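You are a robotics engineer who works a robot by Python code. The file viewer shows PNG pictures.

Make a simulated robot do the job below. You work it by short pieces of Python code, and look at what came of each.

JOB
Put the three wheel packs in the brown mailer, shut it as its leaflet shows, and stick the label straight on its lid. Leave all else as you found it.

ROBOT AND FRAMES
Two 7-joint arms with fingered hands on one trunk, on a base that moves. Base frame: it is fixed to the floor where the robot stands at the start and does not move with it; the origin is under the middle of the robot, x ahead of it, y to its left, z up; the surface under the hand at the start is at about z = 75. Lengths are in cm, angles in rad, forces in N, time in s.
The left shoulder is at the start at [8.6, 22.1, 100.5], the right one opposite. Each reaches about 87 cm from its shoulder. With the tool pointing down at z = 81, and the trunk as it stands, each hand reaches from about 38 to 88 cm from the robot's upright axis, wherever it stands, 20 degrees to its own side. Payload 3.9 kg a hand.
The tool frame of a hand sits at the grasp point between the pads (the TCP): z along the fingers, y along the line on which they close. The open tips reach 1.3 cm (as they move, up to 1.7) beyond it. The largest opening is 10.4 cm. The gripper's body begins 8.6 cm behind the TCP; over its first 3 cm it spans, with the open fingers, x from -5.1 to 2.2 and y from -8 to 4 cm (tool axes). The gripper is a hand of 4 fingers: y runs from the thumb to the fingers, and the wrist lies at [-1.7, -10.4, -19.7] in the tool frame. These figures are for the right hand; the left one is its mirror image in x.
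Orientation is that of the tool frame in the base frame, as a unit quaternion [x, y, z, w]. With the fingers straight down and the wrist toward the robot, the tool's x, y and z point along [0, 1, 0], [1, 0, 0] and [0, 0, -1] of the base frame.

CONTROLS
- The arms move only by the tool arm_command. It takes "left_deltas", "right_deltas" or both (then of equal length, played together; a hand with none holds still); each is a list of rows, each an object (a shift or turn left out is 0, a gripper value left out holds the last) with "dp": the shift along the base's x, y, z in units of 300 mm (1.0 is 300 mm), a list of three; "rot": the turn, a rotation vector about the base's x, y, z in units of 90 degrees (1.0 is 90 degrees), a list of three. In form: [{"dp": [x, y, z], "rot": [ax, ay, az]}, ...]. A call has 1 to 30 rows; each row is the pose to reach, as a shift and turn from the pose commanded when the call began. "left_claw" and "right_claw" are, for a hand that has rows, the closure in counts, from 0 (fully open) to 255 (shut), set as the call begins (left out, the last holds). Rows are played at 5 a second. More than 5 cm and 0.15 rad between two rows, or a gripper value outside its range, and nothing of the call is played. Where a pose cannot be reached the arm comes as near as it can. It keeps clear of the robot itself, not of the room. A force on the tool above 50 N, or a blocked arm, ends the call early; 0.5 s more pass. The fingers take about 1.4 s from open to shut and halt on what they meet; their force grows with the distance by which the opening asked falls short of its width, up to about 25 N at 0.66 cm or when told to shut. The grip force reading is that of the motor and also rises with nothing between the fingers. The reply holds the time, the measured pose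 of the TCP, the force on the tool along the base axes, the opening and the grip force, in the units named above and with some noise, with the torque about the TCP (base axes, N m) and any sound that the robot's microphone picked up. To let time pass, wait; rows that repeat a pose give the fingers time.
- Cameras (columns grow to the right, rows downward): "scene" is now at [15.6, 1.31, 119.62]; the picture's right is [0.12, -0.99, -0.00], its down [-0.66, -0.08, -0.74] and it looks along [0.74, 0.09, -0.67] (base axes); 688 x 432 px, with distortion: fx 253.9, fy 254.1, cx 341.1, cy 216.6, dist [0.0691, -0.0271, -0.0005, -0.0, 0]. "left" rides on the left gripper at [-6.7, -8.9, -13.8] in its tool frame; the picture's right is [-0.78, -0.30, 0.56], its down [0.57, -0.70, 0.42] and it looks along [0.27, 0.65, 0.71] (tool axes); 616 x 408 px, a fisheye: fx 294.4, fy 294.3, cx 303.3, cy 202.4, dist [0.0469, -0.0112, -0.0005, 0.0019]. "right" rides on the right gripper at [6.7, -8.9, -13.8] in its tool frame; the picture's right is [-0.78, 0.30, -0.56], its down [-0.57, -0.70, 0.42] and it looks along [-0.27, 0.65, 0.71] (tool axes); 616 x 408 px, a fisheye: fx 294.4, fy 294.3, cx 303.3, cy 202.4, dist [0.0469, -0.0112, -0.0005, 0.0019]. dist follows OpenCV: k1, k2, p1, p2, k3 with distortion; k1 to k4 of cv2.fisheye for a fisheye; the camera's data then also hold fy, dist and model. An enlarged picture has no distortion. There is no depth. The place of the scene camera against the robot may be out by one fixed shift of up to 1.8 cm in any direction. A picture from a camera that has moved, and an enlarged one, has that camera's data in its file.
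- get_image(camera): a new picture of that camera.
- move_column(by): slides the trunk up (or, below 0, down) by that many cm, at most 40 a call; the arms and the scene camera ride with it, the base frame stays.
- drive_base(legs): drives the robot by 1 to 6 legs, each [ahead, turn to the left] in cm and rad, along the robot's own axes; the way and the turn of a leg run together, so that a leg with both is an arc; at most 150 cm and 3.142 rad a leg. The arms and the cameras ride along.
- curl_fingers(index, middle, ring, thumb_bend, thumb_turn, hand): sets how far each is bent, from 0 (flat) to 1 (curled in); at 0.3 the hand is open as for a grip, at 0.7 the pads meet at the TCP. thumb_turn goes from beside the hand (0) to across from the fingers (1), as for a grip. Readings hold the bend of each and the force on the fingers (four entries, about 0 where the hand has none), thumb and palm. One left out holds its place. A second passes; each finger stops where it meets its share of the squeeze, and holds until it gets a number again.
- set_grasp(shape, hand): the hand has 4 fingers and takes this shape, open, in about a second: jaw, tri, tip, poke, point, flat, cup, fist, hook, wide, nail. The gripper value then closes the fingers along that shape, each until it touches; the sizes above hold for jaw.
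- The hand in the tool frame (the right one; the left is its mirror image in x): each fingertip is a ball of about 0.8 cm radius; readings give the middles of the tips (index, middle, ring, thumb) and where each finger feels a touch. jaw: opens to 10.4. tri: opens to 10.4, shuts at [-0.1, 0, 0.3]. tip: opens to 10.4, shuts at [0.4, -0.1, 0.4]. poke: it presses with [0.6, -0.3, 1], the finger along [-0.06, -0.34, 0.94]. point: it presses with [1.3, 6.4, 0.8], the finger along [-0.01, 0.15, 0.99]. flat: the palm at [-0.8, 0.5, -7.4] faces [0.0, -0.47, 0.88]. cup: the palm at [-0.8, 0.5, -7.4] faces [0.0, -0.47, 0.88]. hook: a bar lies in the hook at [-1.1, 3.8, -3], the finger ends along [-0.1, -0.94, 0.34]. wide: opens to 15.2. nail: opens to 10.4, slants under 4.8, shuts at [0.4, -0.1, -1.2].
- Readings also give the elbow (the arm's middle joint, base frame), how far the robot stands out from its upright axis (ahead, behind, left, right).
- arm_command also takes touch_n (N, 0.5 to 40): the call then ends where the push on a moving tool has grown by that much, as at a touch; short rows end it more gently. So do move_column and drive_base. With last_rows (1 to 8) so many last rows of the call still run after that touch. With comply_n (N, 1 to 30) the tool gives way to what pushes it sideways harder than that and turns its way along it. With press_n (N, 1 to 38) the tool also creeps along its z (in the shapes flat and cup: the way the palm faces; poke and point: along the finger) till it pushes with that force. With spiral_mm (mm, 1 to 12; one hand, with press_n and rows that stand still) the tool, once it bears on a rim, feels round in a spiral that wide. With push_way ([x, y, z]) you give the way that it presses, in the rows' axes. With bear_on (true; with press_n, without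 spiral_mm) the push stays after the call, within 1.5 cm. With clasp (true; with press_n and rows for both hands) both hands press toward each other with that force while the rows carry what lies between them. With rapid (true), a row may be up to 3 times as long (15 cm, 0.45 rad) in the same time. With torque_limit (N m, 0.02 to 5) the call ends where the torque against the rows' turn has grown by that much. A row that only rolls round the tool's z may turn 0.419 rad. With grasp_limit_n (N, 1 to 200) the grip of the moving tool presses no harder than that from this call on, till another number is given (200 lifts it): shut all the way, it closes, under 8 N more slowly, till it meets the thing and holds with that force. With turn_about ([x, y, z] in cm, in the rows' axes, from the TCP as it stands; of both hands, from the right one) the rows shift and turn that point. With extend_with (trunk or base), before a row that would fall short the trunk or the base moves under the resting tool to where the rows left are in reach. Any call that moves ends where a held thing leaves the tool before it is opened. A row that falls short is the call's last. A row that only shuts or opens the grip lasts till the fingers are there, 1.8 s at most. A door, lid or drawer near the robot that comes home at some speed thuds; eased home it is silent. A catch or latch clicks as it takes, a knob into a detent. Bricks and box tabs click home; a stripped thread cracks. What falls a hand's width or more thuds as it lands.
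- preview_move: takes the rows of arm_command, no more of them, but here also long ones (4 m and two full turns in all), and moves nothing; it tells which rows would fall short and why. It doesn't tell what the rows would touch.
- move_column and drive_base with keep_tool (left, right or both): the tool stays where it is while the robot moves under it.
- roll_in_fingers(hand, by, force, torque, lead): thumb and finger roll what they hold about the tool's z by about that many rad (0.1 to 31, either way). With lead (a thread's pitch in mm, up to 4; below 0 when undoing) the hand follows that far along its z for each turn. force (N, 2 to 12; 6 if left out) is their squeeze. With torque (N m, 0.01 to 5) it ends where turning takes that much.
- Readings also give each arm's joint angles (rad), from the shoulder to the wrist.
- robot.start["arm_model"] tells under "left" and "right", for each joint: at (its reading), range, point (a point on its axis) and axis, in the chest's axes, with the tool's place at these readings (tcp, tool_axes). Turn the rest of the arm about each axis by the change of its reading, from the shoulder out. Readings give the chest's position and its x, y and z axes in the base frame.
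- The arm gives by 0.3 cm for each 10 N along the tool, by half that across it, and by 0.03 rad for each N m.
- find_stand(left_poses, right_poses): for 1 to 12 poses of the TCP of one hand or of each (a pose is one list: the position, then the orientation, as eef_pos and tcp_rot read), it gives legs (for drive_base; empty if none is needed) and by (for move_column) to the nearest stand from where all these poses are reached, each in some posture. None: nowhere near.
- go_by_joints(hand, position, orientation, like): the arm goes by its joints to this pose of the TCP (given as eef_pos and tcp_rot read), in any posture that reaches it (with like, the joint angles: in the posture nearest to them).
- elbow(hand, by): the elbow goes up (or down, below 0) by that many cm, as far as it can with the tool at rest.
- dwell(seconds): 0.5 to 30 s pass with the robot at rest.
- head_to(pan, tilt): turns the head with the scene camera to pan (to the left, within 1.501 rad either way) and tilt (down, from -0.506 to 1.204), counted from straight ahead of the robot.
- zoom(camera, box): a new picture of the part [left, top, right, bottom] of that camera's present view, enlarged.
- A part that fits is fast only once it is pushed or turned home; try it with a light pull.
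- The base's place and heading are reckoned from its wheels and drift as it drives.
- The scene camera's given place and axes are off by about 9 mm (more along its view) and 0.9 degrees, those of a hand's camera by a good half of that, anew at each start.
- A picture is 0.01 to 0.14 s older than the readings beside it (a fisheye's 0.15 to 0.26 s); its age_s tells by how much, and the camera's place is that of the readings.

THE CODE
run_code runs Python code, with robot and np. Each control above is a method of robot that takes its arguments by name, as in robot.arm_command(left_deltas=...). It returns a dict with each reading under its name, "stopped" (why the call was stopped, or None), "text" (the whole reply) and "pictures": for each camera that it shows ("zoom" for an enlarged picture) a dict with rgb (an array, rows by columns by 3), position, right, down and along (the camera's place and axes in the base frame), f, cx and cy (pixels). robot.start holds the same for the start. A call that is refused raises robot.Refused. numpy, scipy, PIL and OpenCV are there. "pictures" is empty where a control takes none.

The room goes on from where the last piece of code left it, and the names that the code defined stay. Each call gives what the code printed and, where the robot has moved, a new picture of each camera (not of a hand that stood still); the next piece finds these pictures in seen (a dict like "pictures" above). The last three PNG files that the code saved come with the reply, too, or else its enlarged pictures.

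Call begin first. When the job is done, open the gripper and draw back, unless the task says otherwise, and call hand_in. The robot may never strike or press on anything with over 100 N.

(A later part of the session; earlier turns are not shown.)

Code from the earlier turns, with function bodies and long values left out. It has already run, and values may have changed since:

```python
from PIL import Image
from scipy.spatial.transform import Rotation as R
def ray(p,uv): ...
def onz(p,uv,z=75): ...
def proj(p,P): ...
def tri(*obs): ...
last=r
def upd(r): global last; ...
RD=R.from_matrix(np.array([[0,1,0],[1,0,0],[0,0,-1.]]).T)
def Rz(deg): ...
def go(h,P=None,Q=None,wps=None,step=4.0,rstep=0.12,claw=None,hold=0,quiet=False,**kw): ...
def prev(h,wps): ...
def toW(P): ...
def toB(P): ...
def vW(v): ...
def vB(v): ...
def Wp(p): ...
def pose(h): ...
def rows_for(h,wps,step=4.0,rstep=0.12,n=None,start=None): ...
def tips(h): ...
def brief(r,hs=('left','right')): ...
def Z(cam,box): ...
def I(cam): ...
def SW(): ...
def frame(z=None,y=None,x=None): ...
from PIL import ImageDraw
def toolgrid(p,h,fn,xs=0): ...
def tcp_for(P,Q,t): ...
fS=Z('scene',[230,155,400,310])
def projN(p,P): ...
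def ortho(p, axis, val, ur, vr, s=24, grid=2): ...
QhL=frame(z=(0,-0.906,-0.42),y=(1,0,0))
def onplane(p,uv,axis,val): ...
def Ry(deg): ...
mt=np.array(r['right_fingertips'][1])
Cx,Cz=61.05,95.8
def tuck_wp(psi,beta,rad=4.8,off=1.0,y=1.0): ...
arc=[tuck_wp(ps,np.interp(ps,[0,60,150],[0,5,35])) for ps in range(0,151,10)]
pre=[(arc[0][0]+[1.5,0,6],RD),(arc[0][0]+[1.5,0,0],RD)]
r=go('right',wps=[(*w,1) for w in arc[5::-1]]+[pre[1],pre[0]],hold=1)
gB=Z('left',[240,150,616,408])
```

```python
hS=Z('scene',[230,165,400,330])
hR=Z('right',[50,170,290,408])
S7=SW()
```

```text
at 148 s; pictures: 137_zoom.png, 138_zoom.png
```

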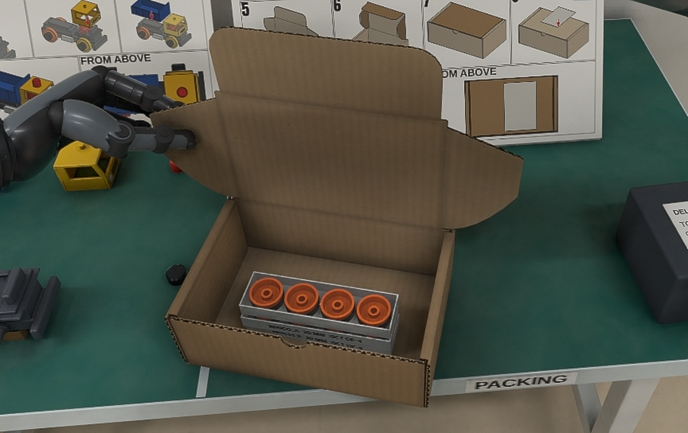

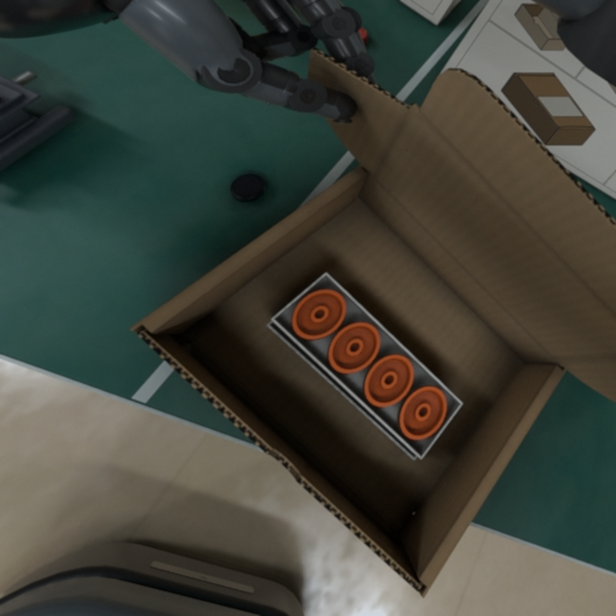

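```python
print('FL top',tri((hS,(166,316)),(hR,(134,327)),(gB,(45,453))),onz(hR,(134,327),82.6))
print('FR top',tri((hS,(434,364)),(hR,(423,596)),(gB,(299,402))),onz(hR,(423,596),82.6))
print('RR top',tri((hS,(455,230)),(hR,(564,368)),(gB,(220,216))),onz(hR,(564,368),82.6))
print('RL top',tri((hS,(228,198)),(hR,(360,166)),(gB,(46,182))),onz(hR,(360,166),82.6))
print('lid L',tri((hS,(217,92)),(hR,(415,104)),(gB,(158,85))))
print('lid R',tri((hS,(447,121)),(gB,(318,153))))
print('wing R',tri((hS,(523,159)),(gB,(324,183))))
print('FL bottom',onz(hS,(186,362)),'FR bottom',onz(hS,(427,407)), 'before',onz(fS,(223,406)),onz(fS,(480,386)))
```

```text
FL top (array([47.68, 15.87, 82.59]), [0.3, 0.51, 0.34]) [47.19 15.74 82.6 ]
FR top (array([41.58, -5.67, 81.91]), [0.35, 0.49, 0.37]) [41.23 -5.57 82.6 ]
RR top (array([54.58, -9.16, 82.51]), [0.14, 0.21, 0.12]) [54.36 -9.06 82.6 ]
RL top (array([60.62, 12.28, 82.32]), [0.34, 0.49, 0.31]) [60.02 12.24 82.6 ]
lid L (array([60.53, 10.78, 95.68]), [0.27, 0.29, 0.1])
lid R (array([55.56, -8.14, 95.31]), [0.06, 0.06])
wing R (array([ 53.65, -14.28,  92.26]), [0.08, 0.08])
FL bottom [48.06 15.93 75.  ] FR bottom [41.79 -5.25 75.  ] before [48.23 12.06 75.  ] [ 47.96 -10.14  75.  ]
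at 148 s; pictures: none, as the robot has not moved
```

```python
r=go('right',(50,-14,110),RD)
r=upd(robot.set_grasp(shape='jaw',hand='right'))
r=go('left',(61.3,14.6,90.6),QhL,claw=130,hold=4)
r=go('left',wps=[((61.2,24,95),QhL)],step=2)
r=upd(robot.set_grasp(shape='jaw',hand='left'))
Qw=Rz(-105.4)*RD
_=prev('left',[((52,22,95),Qw),((50.6,14.35,88),Qw),((50.6,14.35,81),Qw)])
```

```text
right posW [ 50.11 -14.01 110.17] F [-0.05  0.51  0.3 ] w 13.92 gf 0.0 ff [0.1, 0.0, 0.0, 0.0, 0.1, 0.0]
  >> None ["right joints allow a turn about the tool's z of: [2.443, -3.84]"]
left posW [61.34 14.59 90.57] F [0.39 0.43 0.2 ] w 4.8 gf 0.0 ff [0.0, 0.1, 0.0, 0.0, 0.0, 0.0]
  >> None ["left joints allow a turn about the tool's z of: [1.92, -2.793]"]
left posW [61.19 23.9  95.  ] F [-0.26 -0.18  1.1 ] w 5.01 gf 0.1 ff [0.0, 0.1, 0.0, 0.0, 0.0, 0.0]
  >> None ["left joints allow a turn about the tool's z of: [1.745, -2.443]"]
every row is in reach
left fingertips at the last pose, as now bent (base frame): [[56.6, 2.9, 80.8], [58.4, 1.4, 80.7], [60.5, 0.3, 81.0], [63.9, 12.1, 81.0]]
at 155 s; pictures: scene, right, left
```

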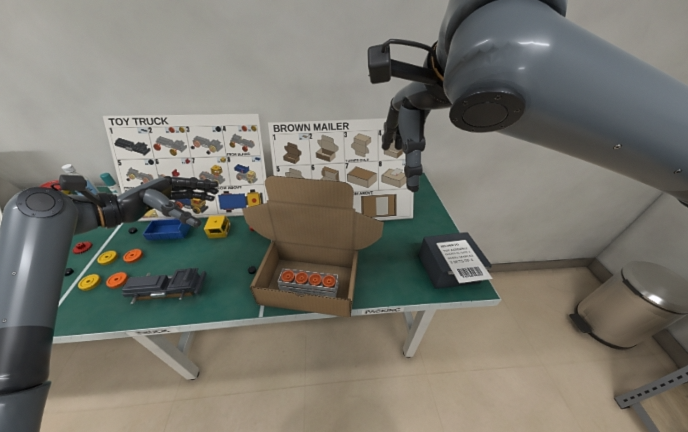

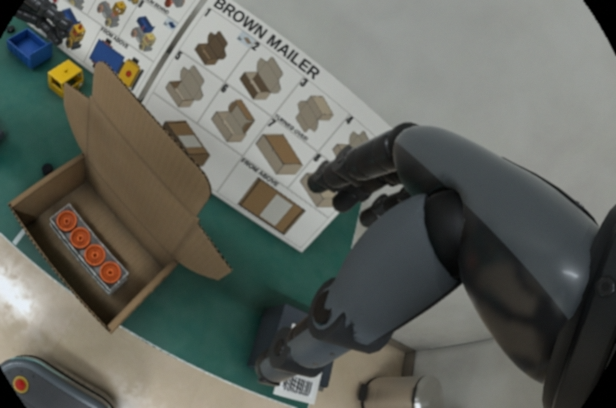

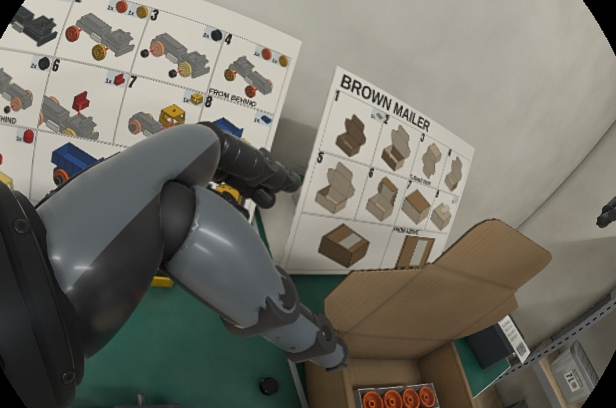

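```python
r=go('left',wps=[((54,29,97),QhL),((49,24,94),Qw),((50.6,14.4,87),Qw)],claw=160,step=3,hold=2)
i1=Z('left',[250,120,500,370])
print(tips('left'))
```

```text
left posW [50.51 14.46 87.14] F [0.61 0.4  0.2 ] w 3.97 gf 0.0 ff [0.1, 0.1, 0.0, 0.0, 0.1, 0.0]
  >> None ["left joints allow a turn about the tool's z of: [2.443, -2.443]"]
[[48.88 12.19 86.7 ]
 [50.84 11.41 86.72]
 [52.87 10.97 87.13]
 [51.28 17.08 86.81]]
at 164 s; pictures: scene, left, 147_zoom.png
```

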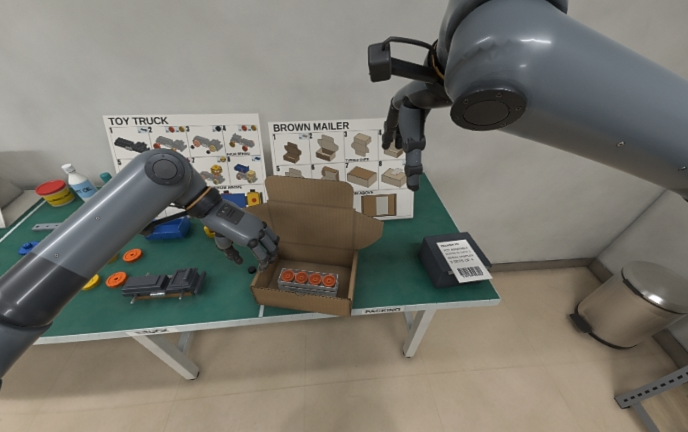

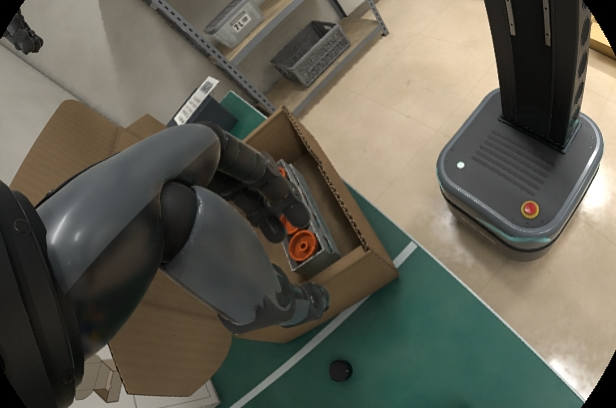

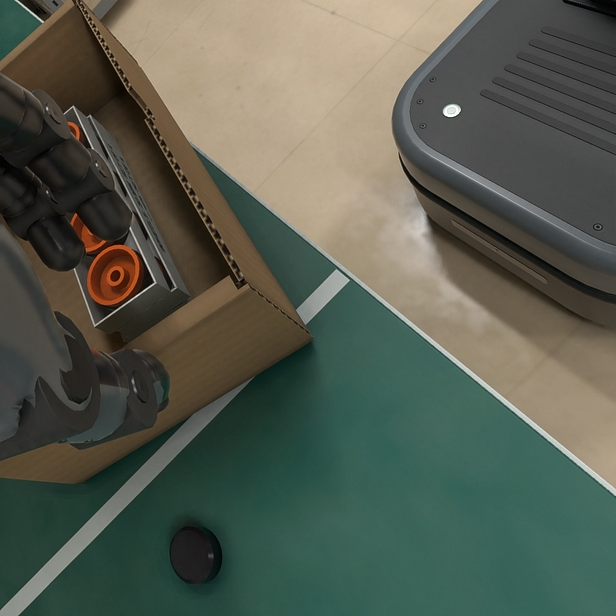

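```python
a=onz(i1,(312,341)); b=onz(i1,(80,483)); print(a,b,onz(i1,(243,285),82.6))
d=(b-a)/np.linalg.norm(b-a); yw=np.degrees(np.arctan2(d[1],d[0])); print(yw)
print('pack end',onz(i1,(95,325),79.5),onz(i1,(157,279),79.5))
nin=np.array([d[1],-d[0],0]); G=a+3.6*d+0.55*nin; print(G)
Qw=Rz(-90+yw)*RD
r=go('left',(G[0],G[1],84.5),Qw,step=1.5,hold=1)
r=go('left',(G[0],G[1],81.1),Qw,step=0.6,touch_n=2.5)
```

```text
[47.69 14.87 75.  ] [60.9  11.49 75.  ] [47.58 14.78 82.6 ]
-14.372121595524787
pack end [53.97  8.9  79.5 ] [50.31  9.72 79.5 ]
[51.04 13.44 75.  ]
left posW [51.14 13.47 84.45] F [-0.54  0.04  1.  ] w 3.97 gf 0.0 ff [0.0, 0.1, 0.0, 0.0, 0.0, 0.0]
  >> None ["left joints allow a turn about the tool's z of: [2.443, -2.443]"]
left posW [51.08 13.42 81.06] F [ 0.22 -0.04  1.3 ] w 3.97 gf 0.0 ff [0.0, 0.0, 0.0, 0.0, 0.0, 0.0]
  >> None ["left joints allow a turn about the tool's z of: [2.443, -2.618]"]
at 169 s; pictures: scene, left
```

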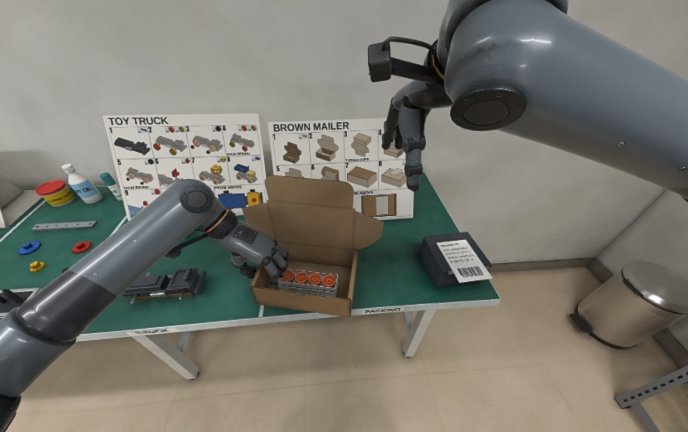

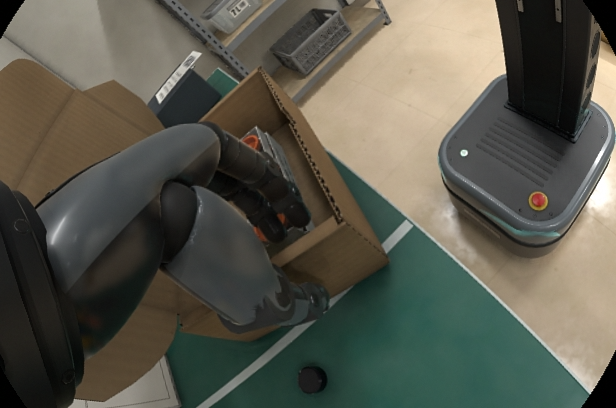

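```python
r=go('left',(G[0],G[1],81.1),Qw,claw=255,hold=8,grasp_limit_n=20)
print(tips('left'))
Qw0=Rz(-90)*RD
r=go('left',wps=[((52.0,11.5,81.1),Qw0,10)],hold=3)
print(tips('left'))
jS=Z('scene',[230,155,400,310]); jR=I('right')
```

```text
left posW [51.02 13.34 81.18] F [ 0.62 -0.33 -0.1 ] w 0.52 gf 20.1 ff [3.5, 3.5, 2.0, 0.1, 9.1, 0.1]
  >> None ["left joints allow a turn about the tool's z of: [2.443, -2.618]"]
[[50.25 13.11 80.93]
 [51.97 12.65 80.76]
 [53.84 12.13 81.01]
 [51.47 14.83 80.94]]
left posW [51.94 11.53 81.16] F [-0.2   0.67  2.8 ] w 0.25 gf 20.6 ff [9.3, 7.2, 2.9, 0.0, 20.6, 0.0]
  >> None ["left joints allow a turn about the tool's z of: [2.618, -2.618]"]
[[51.25 11.12 80.91]
 [53.03 11.16 80.71]
 [54.97 11.23 81.19]
 [52.01 13.08 80.91]]
at 177 s; pictures: scene, left, 154_zoom.png
```

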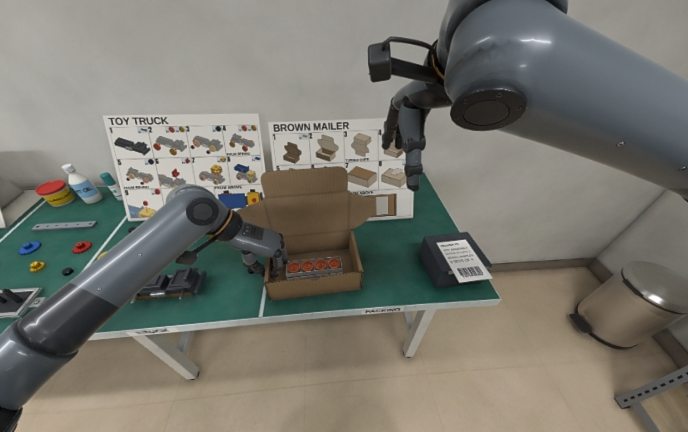

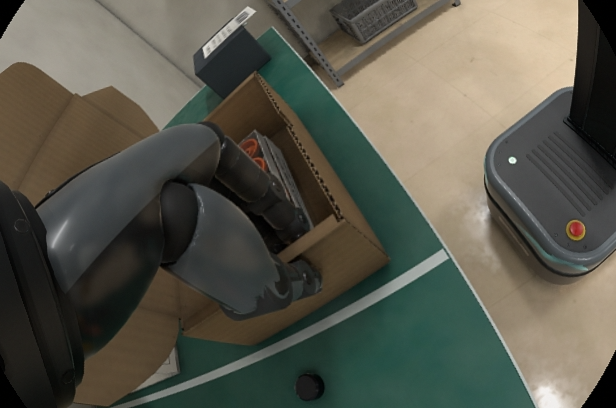

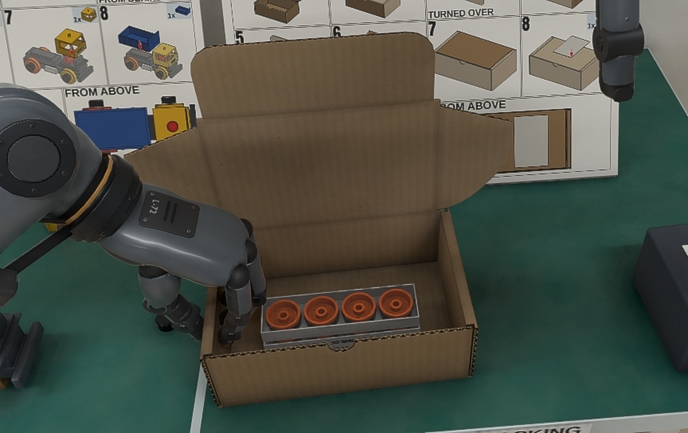

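```python
from scipy.optimize import least_squares
LL=13.2; TL_=6.6; HW=9.75; WW=6.35; HZ=82.55
def model(hx,hy,yaw,th,psi,fl,fr,roll=0):
    Rb=Rz(yaw)*R.from_euler('x',roll,degrees=True); o=np.array([hx,hy,HZ]); W=lambda v:o+Rb.apply(np.array(v,float))
    t=np.radians(th); s=np.array([-np.cos(t),0,np.sin(t)]); nin=np.array([-np.sin(t),0,-np.cos(t)]); ey=np.array([0,1.,0])
    a=np.radians(psi); dt=s*np.cos(a)+nin*np.sin(a)
    M={}
    for n,sg in (('L',1),('R',-1)):
        M['F%st'%n]=W((-13.5,11.1*sg,0.05)); M['F%sb'%n]=W((-13.5,11.1*sg,-7.55)); M['R%st'%n]=W((0.0,11.1*sg,0.05)); M['R%sb'%n]=W((0.15,11.1*sg,-7.55))
        M['H'+n]=W(ey*HW*sg); M['C'+n]=W(ey*HW*sg+s*LL)
        f=np.radians(fl if sg>0 else fr); dw=ey*sg*np.cos(f)+nin*np.sin(f)
        M['wing'+n]=[W(ey*HW*sg+s*ss+dw*tt) for ss,tt in [(0.4,0),(1.2,2),(3,4),(5.9,WW),(10.3,WW),(12.5,0)]]
        M['W'+n]=M['wing'+n][4]; M['V'+n]=M['wing'+n][3]
    M['tuck']=[W(s*LL+dt*tt+ey*yy) for tt,yy in [(0,9.2),(4.6,9.2),(6.0,8.6),(TL_,7.2),(TL_,-7.2),(6.0,-8.6),(4.6,-9.2),(0,-9.2)]]
    M['TL']=M['tuck'][2]; M['TR']=M['tuck'][5]
    M['lines']=[[M[k] for k in ('FLt','FRt','RRt','RLt','FLt','FLb','FRb','FRt')],[M[k] for k in ('FLb','RLb','RLt')],[M[k] for k in ('FRb','RRb','RRt')],[M[k] for k in ('HL','CL','CR','HR','HL')],M['wingL'],M['wingR'],M['tuck']]
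    return M
def overlay(p,prm,fn,s=1.4,hands=()):
    im=Image.fromarray(p['rgb']).convert('RGB'); im=im.resize((int(im.width*s),int(im.height*s)),Image.LANCZOS); d=ImageDraw.Draw(im)
    for ln in model(*prm)['lines']:
        pts=[]
        for a,b in zip(ln[:-1],ln[1:]): pts+=[tuple(proj(p,a+(b-a)*k/6)*s) for k in range(7)]
        d.line(pts,fill=(0,255,255),width=1)
    for h in hands:
        for t in tips(h):
            u=proj(p,t)*s; d.ellipse([u[0]-2,u[1]-2,u[0]+2,u[1]+2],fill=(255,0,255))
    im.save(fn)
def fit(obs,prm,free):
    prm=list(prm)+[0]*(8-len(prm))
    def f(v):
        q=list(prm)
        for i,x in zip(free,v): q[i]=x
        M=model(*q); res=[]
        for p,pts in obs:
            for k,uv in pts.items():
                o,d=ray(p,uv); e=M[k]-o; res+=list(e-d*(e@d))
        return np.array(res)
    s=least_squares(f,[prm[i] for i in free])
    for i,x in zip(free,s.x): prm[i]=round(float(x),2)
    print('fit',prm,'rms',np.sqrt((s.fun**2).mean()*3).round(2)); return prm
p0=fit([(fS,dict(FLt=(207,355),FRt=(486,336),FLb=(223,406),FRb=(480,386),RRt=(463,216),RLt=(222,229),CL=(214,118),CR=(453,107),WL=(139,151),WR=(528,130)))],[61.1,1,0,90,0,0,0],[0,1,2,3])
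p1=fit([(jS,dict(FLt=(201,356),FRt=(477,326),FLb=(220,407),FRb=(471,377),RRt=(449,209),CL=(196,120),CR=(439,100),WR=(513,121)))],[61.1,1,0,90,0,0,0],[0,1,2,3,7])
overlay(jS,p1,'m1.png'); overlay(jR,p1,'m2.png',hands=['left'])
```

```text
fit [61.6, 0.78, -0.78, 88.66, 0, 0, 0, 0] rms 0.13
fit [62.16, 1.87, 1.9, 88.87, 0, 0, 0, -0.09] rms 0.12
at 177 s; pictures: m1.png, m2.png
```

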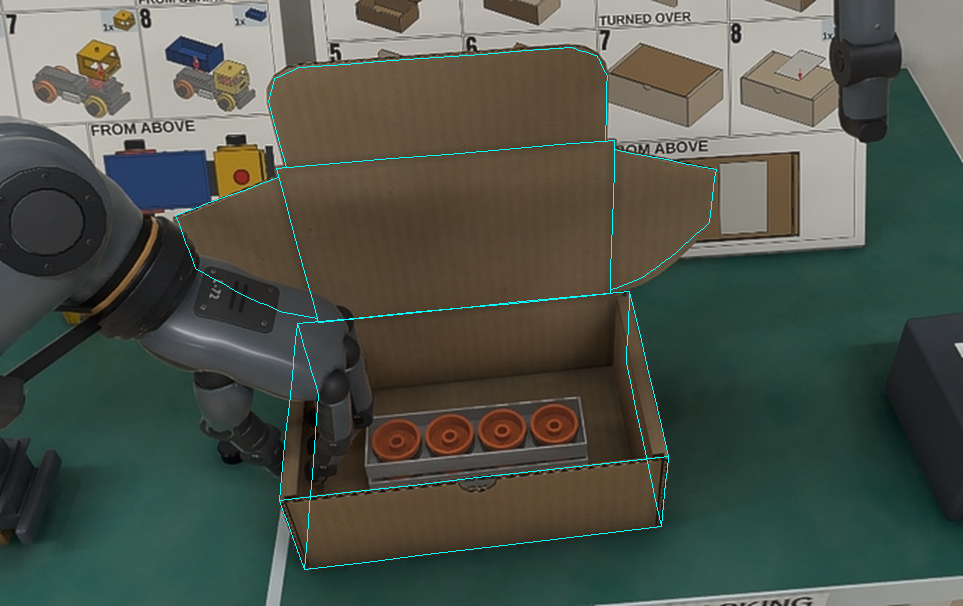

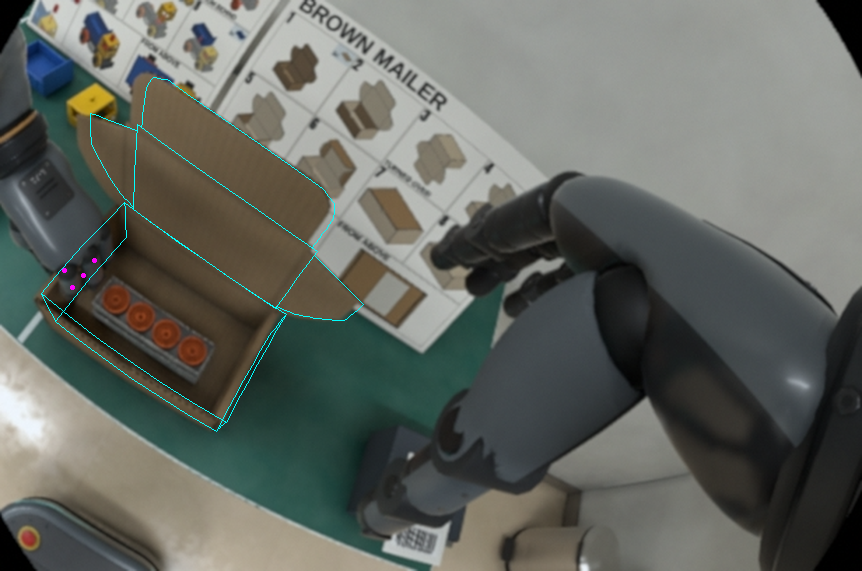

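```python
Qw0=Rz(-92.6)*RD
r=go('left',wps=[((52.0,11.5,81.1),Qw0,3)],hold=2)
def tk(psi,beta,th=90,rad=4.5,H=(62.05,1.6),off=0.0,pt=(-1.05,0,0.35)):
    t=np.radians(th); s=np.array([-np.cos(t),0,np.sin(t)]); nin=np.array([-np.sin(t),0,-np.cos(t)])
    a=np.radians(psi); d=s*np.cos(a)+nin*np.sin(a); n=s*np.sin(a)-nin*np.cos(a)
    Q=Ry(-beta)*RD
    return (tcp_for(np.array([H[0],H[1],HZ])+LL*s+rad*d+off*n,Q,pt),Q)
_=prev('right',[tk(0,0),tk(20,35),tk(45,60),tk(65,78),tk(90,80),tk(120,75),tk(145,75)])
w=tk(0,0,89)
r=go('right',wps=[(w[0]+[0,0,7],RD),(w[0]+[0,0,3.5],RD)],claw=120,step=3,hold=1)
kS=Z('scene',[230,155,400,310]); kR=I('right')
overlay(kR,[62.05,1.6,0,89,0,0,0],'m2.png',hands=['left','right'])
```

```text
left posW [51.99 11.53 81.17] F [-1.48  1.43  3.4 ] w 0.19 gf 20.1 ff [9.4, 8.0, 1.9, 0.0, 19.7, 0.0]
  >> None ["left joints allow a turn about the tool's z of: [2.618, -2.443]"]
every row is in reach
right fingertips at the last pose, as now bent (base frame): [[67.6, -6.1, 97.6], [67.0, -8.3, 97.5], [66.0, -10.5, 97.7], [64.0, -6.3, 86.0]]
right posW [ 61.88   2.57 103.8 ] F [ 0.1   0.03 -0.6 ] w 5.44 gf 0.0 ff [0.1, 0.0, 0.1, 0.1, 0.1, 0.0]
  >> None ["right joints allow a turn about the tool's z of: [1.571, -2.269]"]
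at 183 s; pictures: scene, right, m2.png
```

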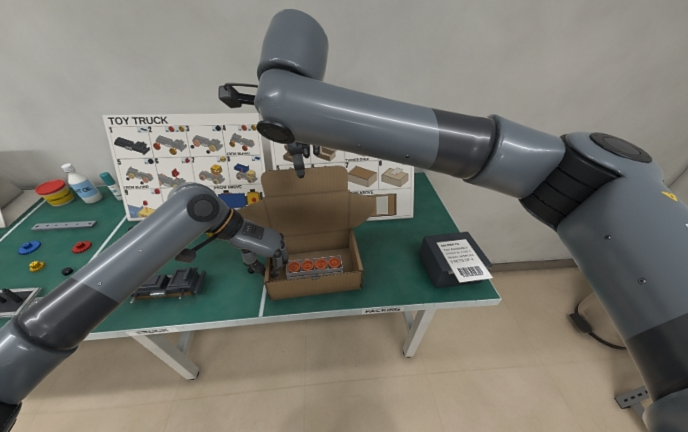

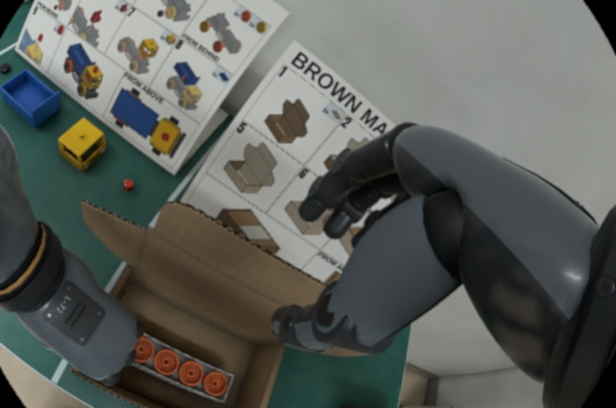

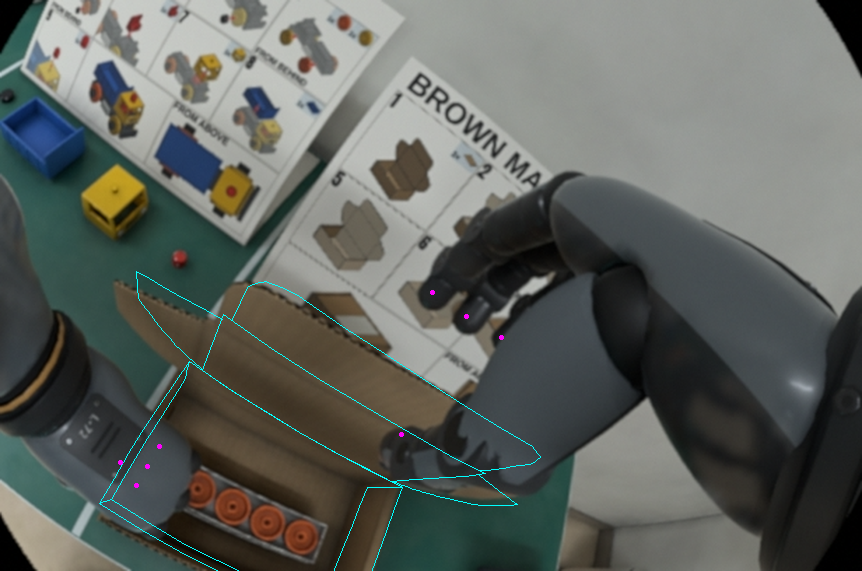

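```python
BY=1.8; Hh=np.array([61.8,1.9,HZ])
def tk(psi,beta,th=90,rad=4.5,off=0.0,pt=(-1.05,0,0.35),yy=0):
    t=np.radians(th); s=np.array([-np.cos(t),0,np.sin(t)]); nin=np.array([-np.sin(t),0,-np.cos(t)])
    a=np.radians(psi); d=s*np.cos(a)+nin*np.sin(a); n=s*np.sin(a)-nin*np.cos(a)
    Q=Rz(BY)*Ry(-beta)*RD
    return (tcp_for(Hh+Rz(BY).apply(LL*s+rad*d+off*n+[0,yy,0]),Q,pt),Q)
w=tk(0,0,89)
r=go('right',wps=[w],step=1,hold=1)
r=go('right',wps=[w],claw=255,hold=9,grasp_limit_n=20)
print(tips('right'))
kS=Z('scene',[230,155,400,310]); overlay(kS,[62.2,1.8,1.3,89,0,0,0],'m1.png',hands=['left','right'])
```

```text
right posW [ 61.2    3.04 100.69] F [-0.76  0.08  0.6 ] w 5.44 gf 0.0 ff [0.1, 0.0, 0.0, 0.0, 0.0, 0.0]
  >> None ["right joints allow a turn about the tool's z of: [1.745, -2.269]"]
right posW [ 61.47   2.88 100.47] F [0.79 0.14 0.2 ] w 0.0 gf 19.7 ff [1.6, 0.9, 2.1, 0.1, 4.3, 0.0]
  >> None ["right joints allow a turn about the tool's z of: [1.745, -2.269]"]
[[ 61.82   3.63 100.03]
 [ 61.97   1.81 100.1 ]
 [ 61.98  -0.02 100.38]
 [ 60.27   2.81 100.18]]
at 186 s; pictures: scene, right, m1.png
```

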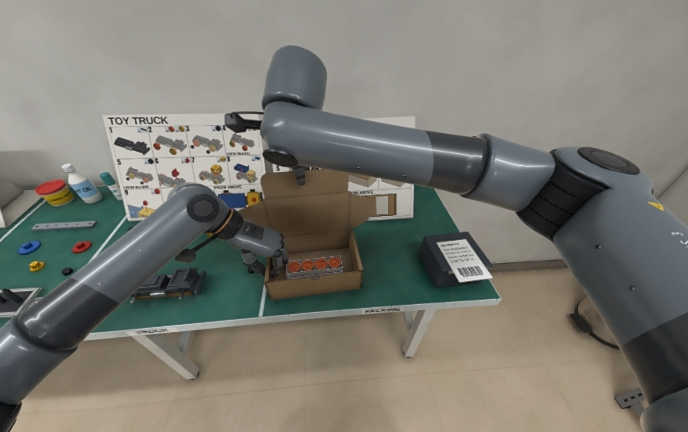

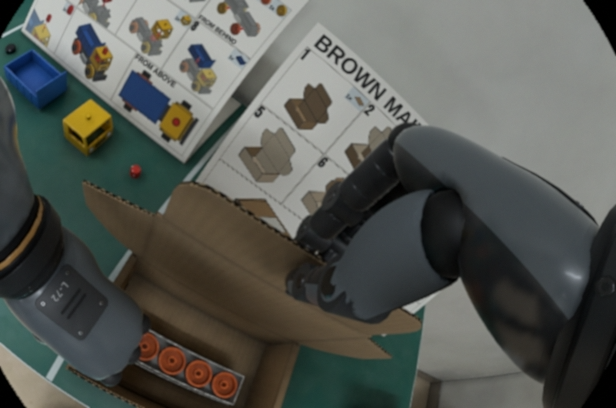

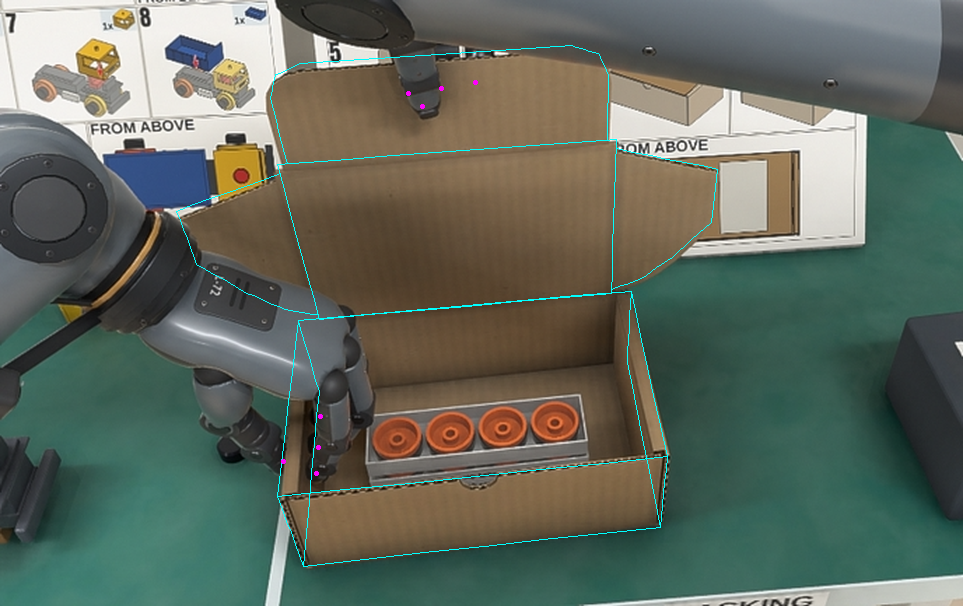

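```python
pt=(-1.05,-0.3,0.35)
r=go('right',wps=[tk(0,0,88,pt=pt)],hold=3)
for ps,be in [(8,16),(20,32),(35,48)]:
    r=go('right',wps=[(*tk(ps,be,88,pt=pt),5)],hold=2); brief(r,('left',)); print(vW(r['right_wrist_torque']))
kS=Z('scene',[230,155,400,310]); overlay(kS,[62.2,1.8,1.3,88,35,0,0],'m1.png',hands=['left','right'])
Image.fromarray(I('left')['rgb']).save('l.png')
```

```text
right posW [ 61.63   2.89 100.55] F [-0.31  0.32 -0.9 ] w 0.0 gf 19.9 ff [10.1, 4.4, 3.4, 0.0, 17.9, 0.1]
  >> None ["right joints allow a turn about the tool's z of: [1.745, -2.269]"]
right posW [ 60.6    2.88 100.9 ] F [-0.65  0.43 -0.2 ] w 0.0 gf 19.7 ff [9.8, 5.0, 4.9, 0.0, 19.7, 0.0]
  >> None ["right joints allow a turn about the tool's z of: [1.571, -4.014]"]
left posW [51.98 11.46 81.07] F [-0.35  0.1   3.3 ] w 0.19 gf 19.5 ff [8.5, 9.3, 2.6, 0.1, 20.7, 0.1]
  >> None ["right joints allow a turn about the tool's z of: [1.571, -4.014]"]
[-0.05  0.05  0.14]
right posW [ 59.53   2.8  100.44] F [-1.58 -2.37  4.5 ] w 0.0 gf 19.7 ff [11.8, 5.5, 5.6, 0.0, 22.9, 0.1]
  >> None ["right joints allow a turn about the tool's z of: [0.698, -1.396]"]
left posW [51.98 11.47 81.07] F [1.73 0.84 2.6 ] w 0.19 gf 20.0 ff [8.9, 8.7, 2.1, 0.0, 20.7, 0.0]
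  >> None ["right joints allow a turn about the tool's z of: [0.698, -1.396]"]
[0.   0.17 0.16]
right posW [ 58.61   2.98 100.04] F [-2.54 -4.33  7.4 ] w 0.0 gf 19.8 ff [11.9, 6.2, 6.7, 0.1, 23.1, 0.1]
  >> None ["right joints allow a turn about the tool's z of: [1.396, -2.094]"]
left posW [51.96 11.5  81.07] F [2.92 1.73 2.2 ] w 0.22 gf 20.1 ff [8.4, 8.4, 2.1, 0.0, 20.6, 0.0]
  >> None ["right joints allow a turn about the tool's z of: [1.396, -2.094]"]
[-0.09  0.21  0.2 ]
at 192 s; pictures: scene, right, m1.png, l.png
```

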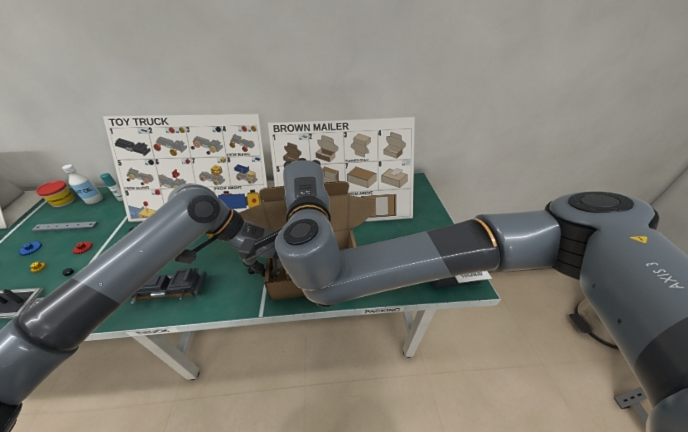

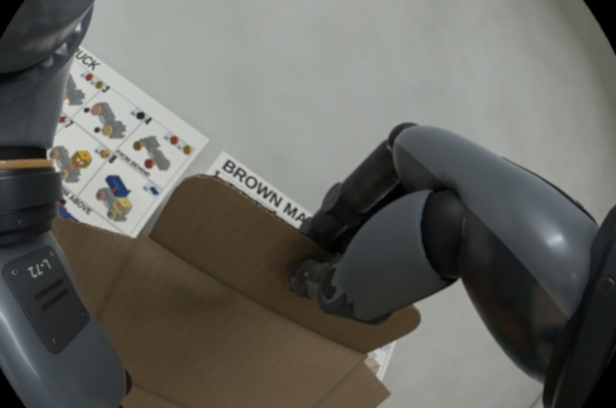

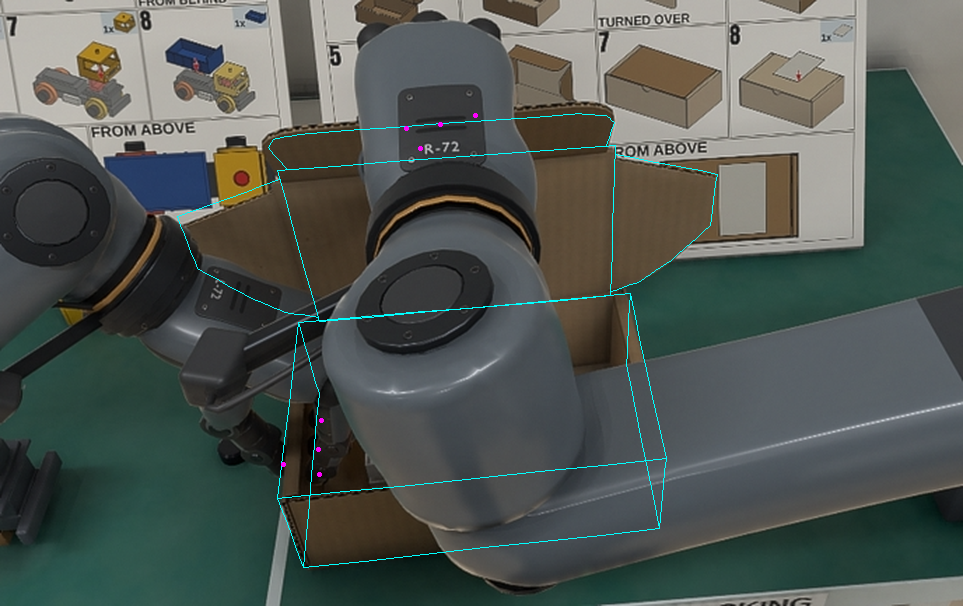

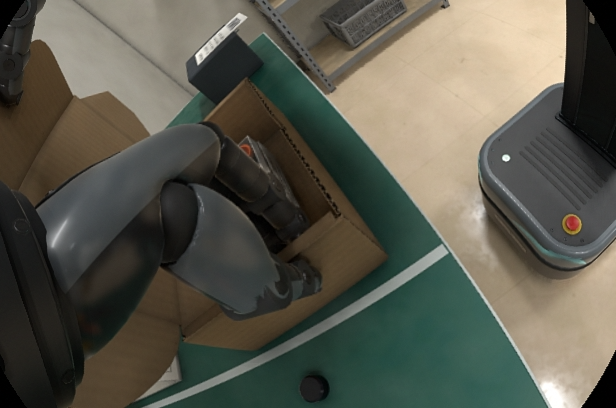

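```python
print(toW(last['right_elbow']))
def moment(r,h,C):
    P,_=pose(h); F=vW(r[h+'_wrist_force']); T=vW(r[h+'_wrist_torque']); return T+np.cross((P-C)/100,F)
Cc=Hh+np.array([-0.45,0,13.2])
for ps,be in [(50,60),(65,72),(85,80)]:
    r=go('right',wps=[(*tk(ps,be,88,pt=pt,yy=-0.15),5)],hold=2); brief(r,('left',)); print('M',moment(r,'right',Cc),toW(last['right_elbow']))
    if np.linalg.norm(r['right_wrist_force'])>18: break
kS=Z('scene',[230,155,400,310]); overlay(kS,[62.2,1.8,1.3,88,ps,0,0],'m1.png',hands=['left','right'])
Image.fromarray(I('left')['rgb']).save('l.png')
```

```text
[ 35.2  -33.63 107.44]
right posW [57.58  2.69 98.95] F [-2.05  0.21  7.7 ] w 0.0 gf 19.9 ff [10.1, 6.6, 6.9, 0.0, 19.1, 0.0]
  >> None ["right joints allow a turn about the tool's z of: [1.571, -2.443]"]
left posW [51.95 11.52 81.07] F [2.27 1.11 1.2 ] w 0.22 gf 19.9 ff [8.6, 8.7, 2.1, 0.0, 19.9, 0.0]
  >> None ["right joints allow a turn about the tool's z of: [1.571, -2.443]"]
M [-0.1   0.2   0.17] [ 34.62 -33.71 105.7 ]
right posW [56.87  2.67 97.86] F [-1.43 -0.12  5.4 ] w 0.0 gf 19.8 ff [10.2, 5.7, 6.3, 0.0, 17.9, 0.1]
  >> None ["right joints allow a turn about the tool's z of: [1.92, -2.793]"]
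left posW [51.96 11.51 81.08] F [2.29 0.7  2.5 ] w 0.18 gf 20.2 ff [8.1, 8.9, 2.9, 0.0, 20.6, 0.0]
  >> None ["right joints allow a turn about the tool's z of: [1.92, -2.793]"]
M [-0.1   0.21  0.15] [ 34.66 -32.67 104.4 ]
right posW [56.48  2.75 96.09] F [-2.37  0.22  5.2 ] w 0.0 gf 19.9 ff [11.3, 6.1, 5.3, 0.0, 17.8, 0.0]
  >> None ["right joints allow a turn about the tool's z of: [1.745, -2.967]"]
left posW [51.95 11.52 81.09] F [3.13 1.06 2.6 ] w 0.13 gf 20.0 ff [8.3, 8.9, 3.1, 0.1, 20.7, 0.0]
  >> None ["right joints allow a turn about the tool's z of: [1.745, -2.967]"]
M [-0.11  0.21  0.14] [ 34.46 -30.86 102.67]
at 197 s; pictures: scene, right, m1.png, l.png
```

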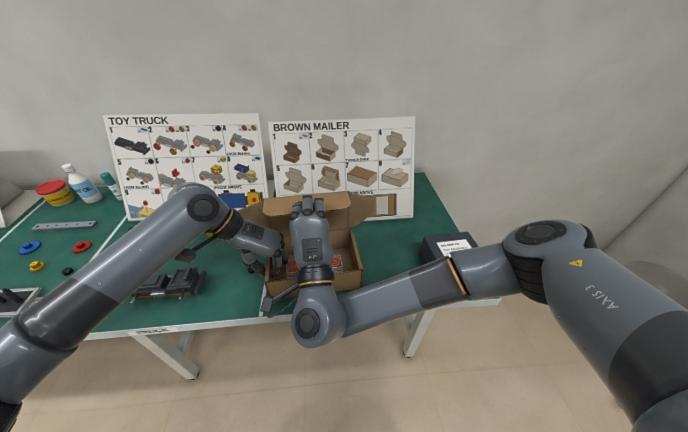

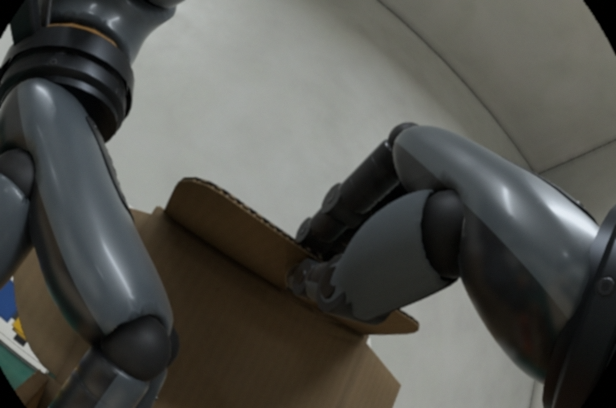

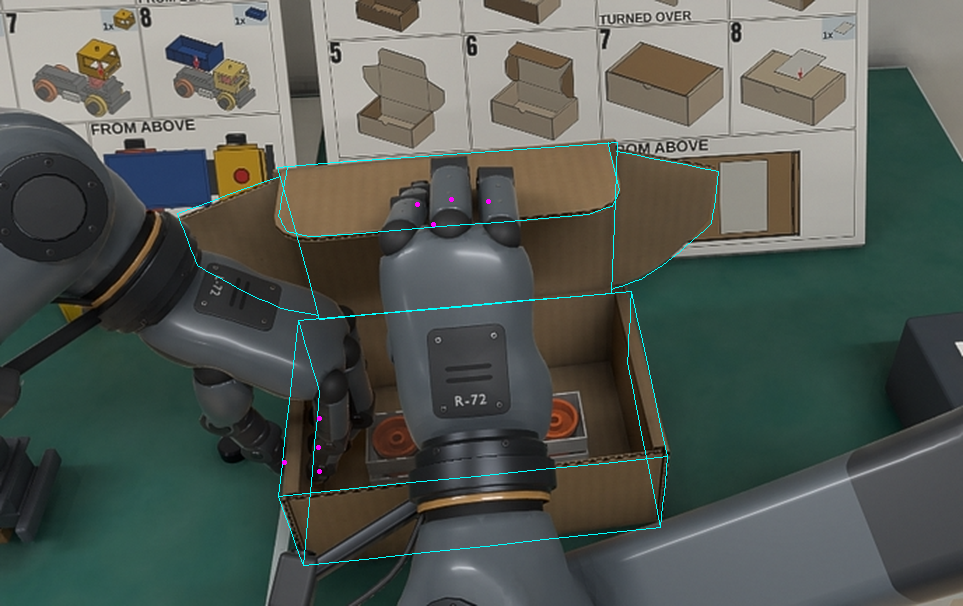

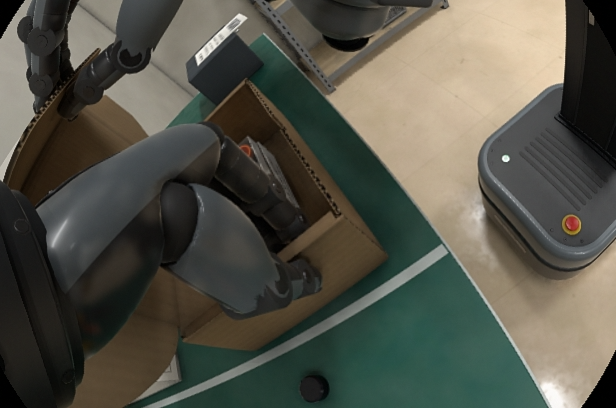

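```python
r=upd(robot.curl_fingers(hand='right',thumb_bend=0.42)); brief(r,('right',)); print(r['right_fingertips'],r['right_bend'])
ptf=np.array(r['right_fingertips'])[:3].mean(0); print(ptf, tips('right'))
for ps,be in [(100,78),(115,75),(130,72)]:
    r=go('right',wps=[(*tk(ps,be,88,pt=ptf,off=0.85,yy=-0.15),4)],hold=2); brief(r,('left',)); print('M',moment(r,'right',Cc))
    if np.linalg.norm(r['right_wrist_force'])>15: break
kS=Z('scene',[230,155,400,310]); overlay(kS,[62.2,1.8,1.3,88,ps,0,0],'m1.png',hands=['left','right'])
Image.fromarray(I('left')['rgb']).save('l.png')
```

```text
right posW [56.58  2.75 96.02] F [-1.38  0.41  4.9 ] w 3.22 gf 1.8 ff [3.4, 0.3, 0.0, 0.1, 0.0, 0.0]
[[0.69, 0.17, 0.42], [-1.1, 0.35, 0.43], [-3.05, 0.46, 0.1], [-0.52, -4.44, 0.35]] [0.7, 0.71, 0.71, 0.5, 1.0]
[-1.15  0.33  0.32] [[57.01  3.45 96.12]
 [57.09  1.66 96.28]
 [56.83 -0.3  96.44]
 [56.16  2.24 91.59]]
right posW [56.36  2.66 95.42] F [-1.36  1.36  3.8 ] w 3.18 gf 1.9 ff [3.4, 0.2, 0.0, 0.1, 0.0, 0.0]
  >> None ["right joints allow a turn about the tool's z of: [1.745, -2.967]"]
left posW [51.96 11.51 81.09] F [1.88 0.36 3.1 ] w 0.13 gf 19.9 ff [8.3, 8.8, 3.0, 0.1, 20.8, 0.0]
  >> None ["right joints allow a turn about the tool's z of: [1.745, -2.967]"]
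M [ 0.05  0.19 -0.05]
right posW [56.61  2.74 94.31] F [-0.82 -0.04  4.4 ] w 3.17 gf 2.4 ff [3.4, 0.7, 0.0, 0.1, 0.0, 0.0]
  >> None ["right joints allow a turn about the tool's z of: [1.745, -2.967]"]
left posW [51.95 11.51 81.08] F [1.55 1.1  3.4 ] w 0.13 gf 19.6 ff [8.2, 8.8, 2.9, 0.0, 20.8, 0.0]
  >> None ["right joints allow a turn about the tool's z of: [1.745, -2.967]"]
M [ 0.05  0.17 -0.01]
right posW [56.95  2.84 93.19] F [-1.35 -0.73  5.9 ] w 3.18 gf 2.2 ff [0.8, 4.2, 0.0, 0.1, 0.1, 0.1]
  >> None ["right joints allow a turn about the tool's z of: [1.745, -2.967]"]
left posW [51.94 11.48 81.06] F [ 1.98 -0.33  2.4 ] w 0.28 gf 19.6 ff [9.0, 8.7, 2.6, 0.0, 20.7, 0.1]
  >> None ["right joints allow a turn about the tool's z of: [1.745, -2.967]"]
M [-0.03  0.21  0.04]
at 202 s; pictures: scene, right, m1.png, l.png
```

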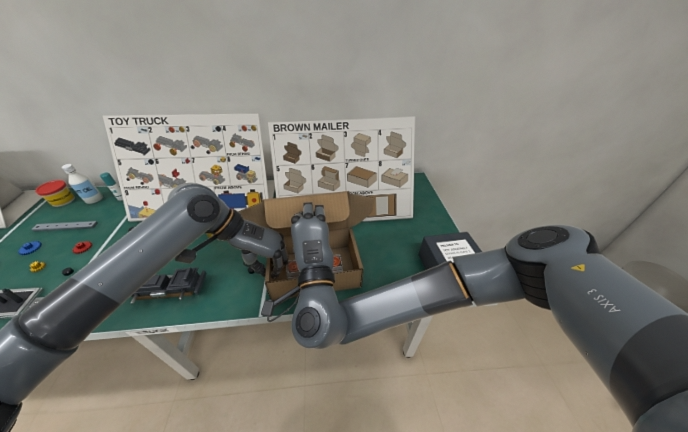

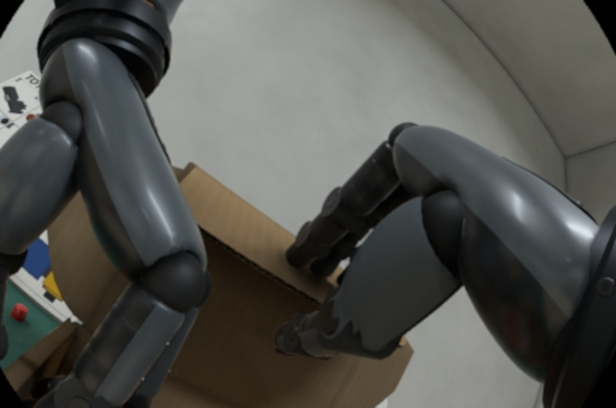

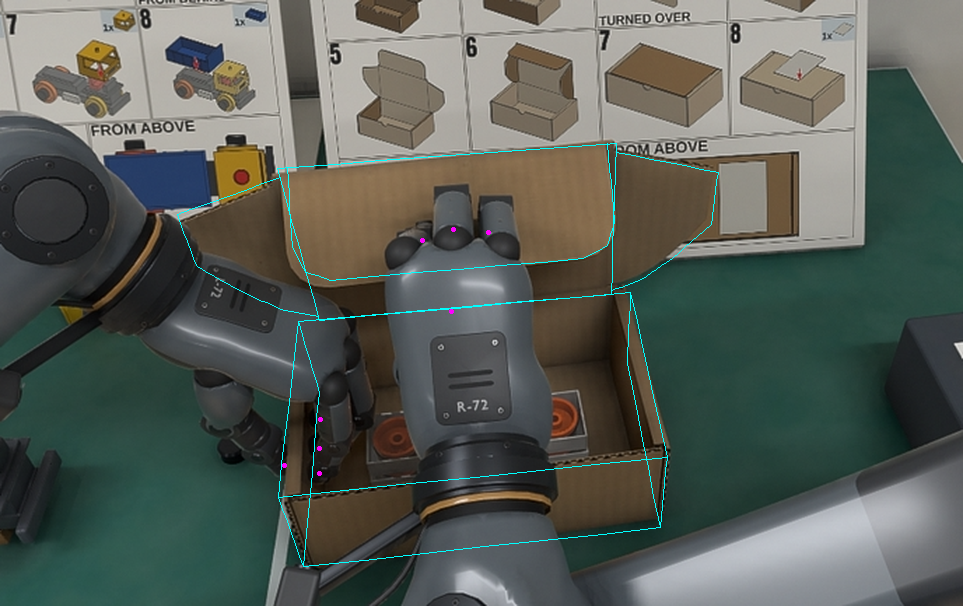

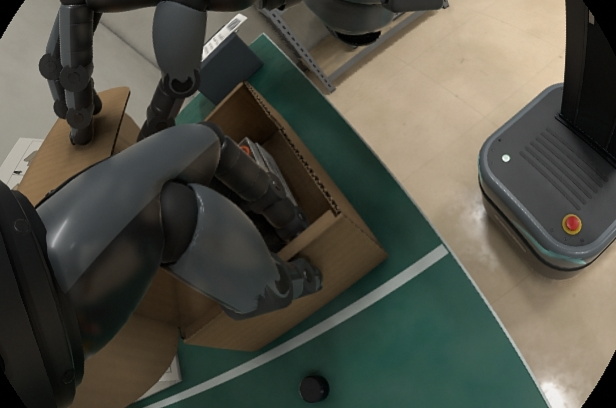

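```python
for ps,be in [(120,72),(110,72),(100,72),(90,72),(80,72)]:
    r=go('right',wps=[(*tk(ps,be,88,pt=ptf,off=0.85,yy=-0.15),2)],hold=2,quiet=True); print(ps,vW(r['right_wrist_force']),r['right_finger forces'])
    if max(r['right_finger forces'][:3])<0.3: break
kS=Z('scene',[230,155,400,310]); overlay(kS,[62.2,1.8,1.3,88,ps,0,0],'m1.png',hands=['left','right'])
Image.fromarray(I('left')['rgb']).save('l.png')
```

```text
120 [-1.1   0.19  2.6 ] [1.3, 1.2, 0.1, 0.0, 0.1, 0.0]
110 [0.59 0.81 1.  ] [1.3, 0.1, 0.0, 0.1, 0.0, 0.0]
100 [0.12 0.98 0.3 ] [0.7, 0.1, 0.0, 0.0, 0.0, 0.0]
90 [ 0.74  0.33 -0.2 ] [0.2, 0.0, 0.1, 0.1, 0.0, 0.0]
at 206 s; pictures: scene, right, m1.png, l.png
```

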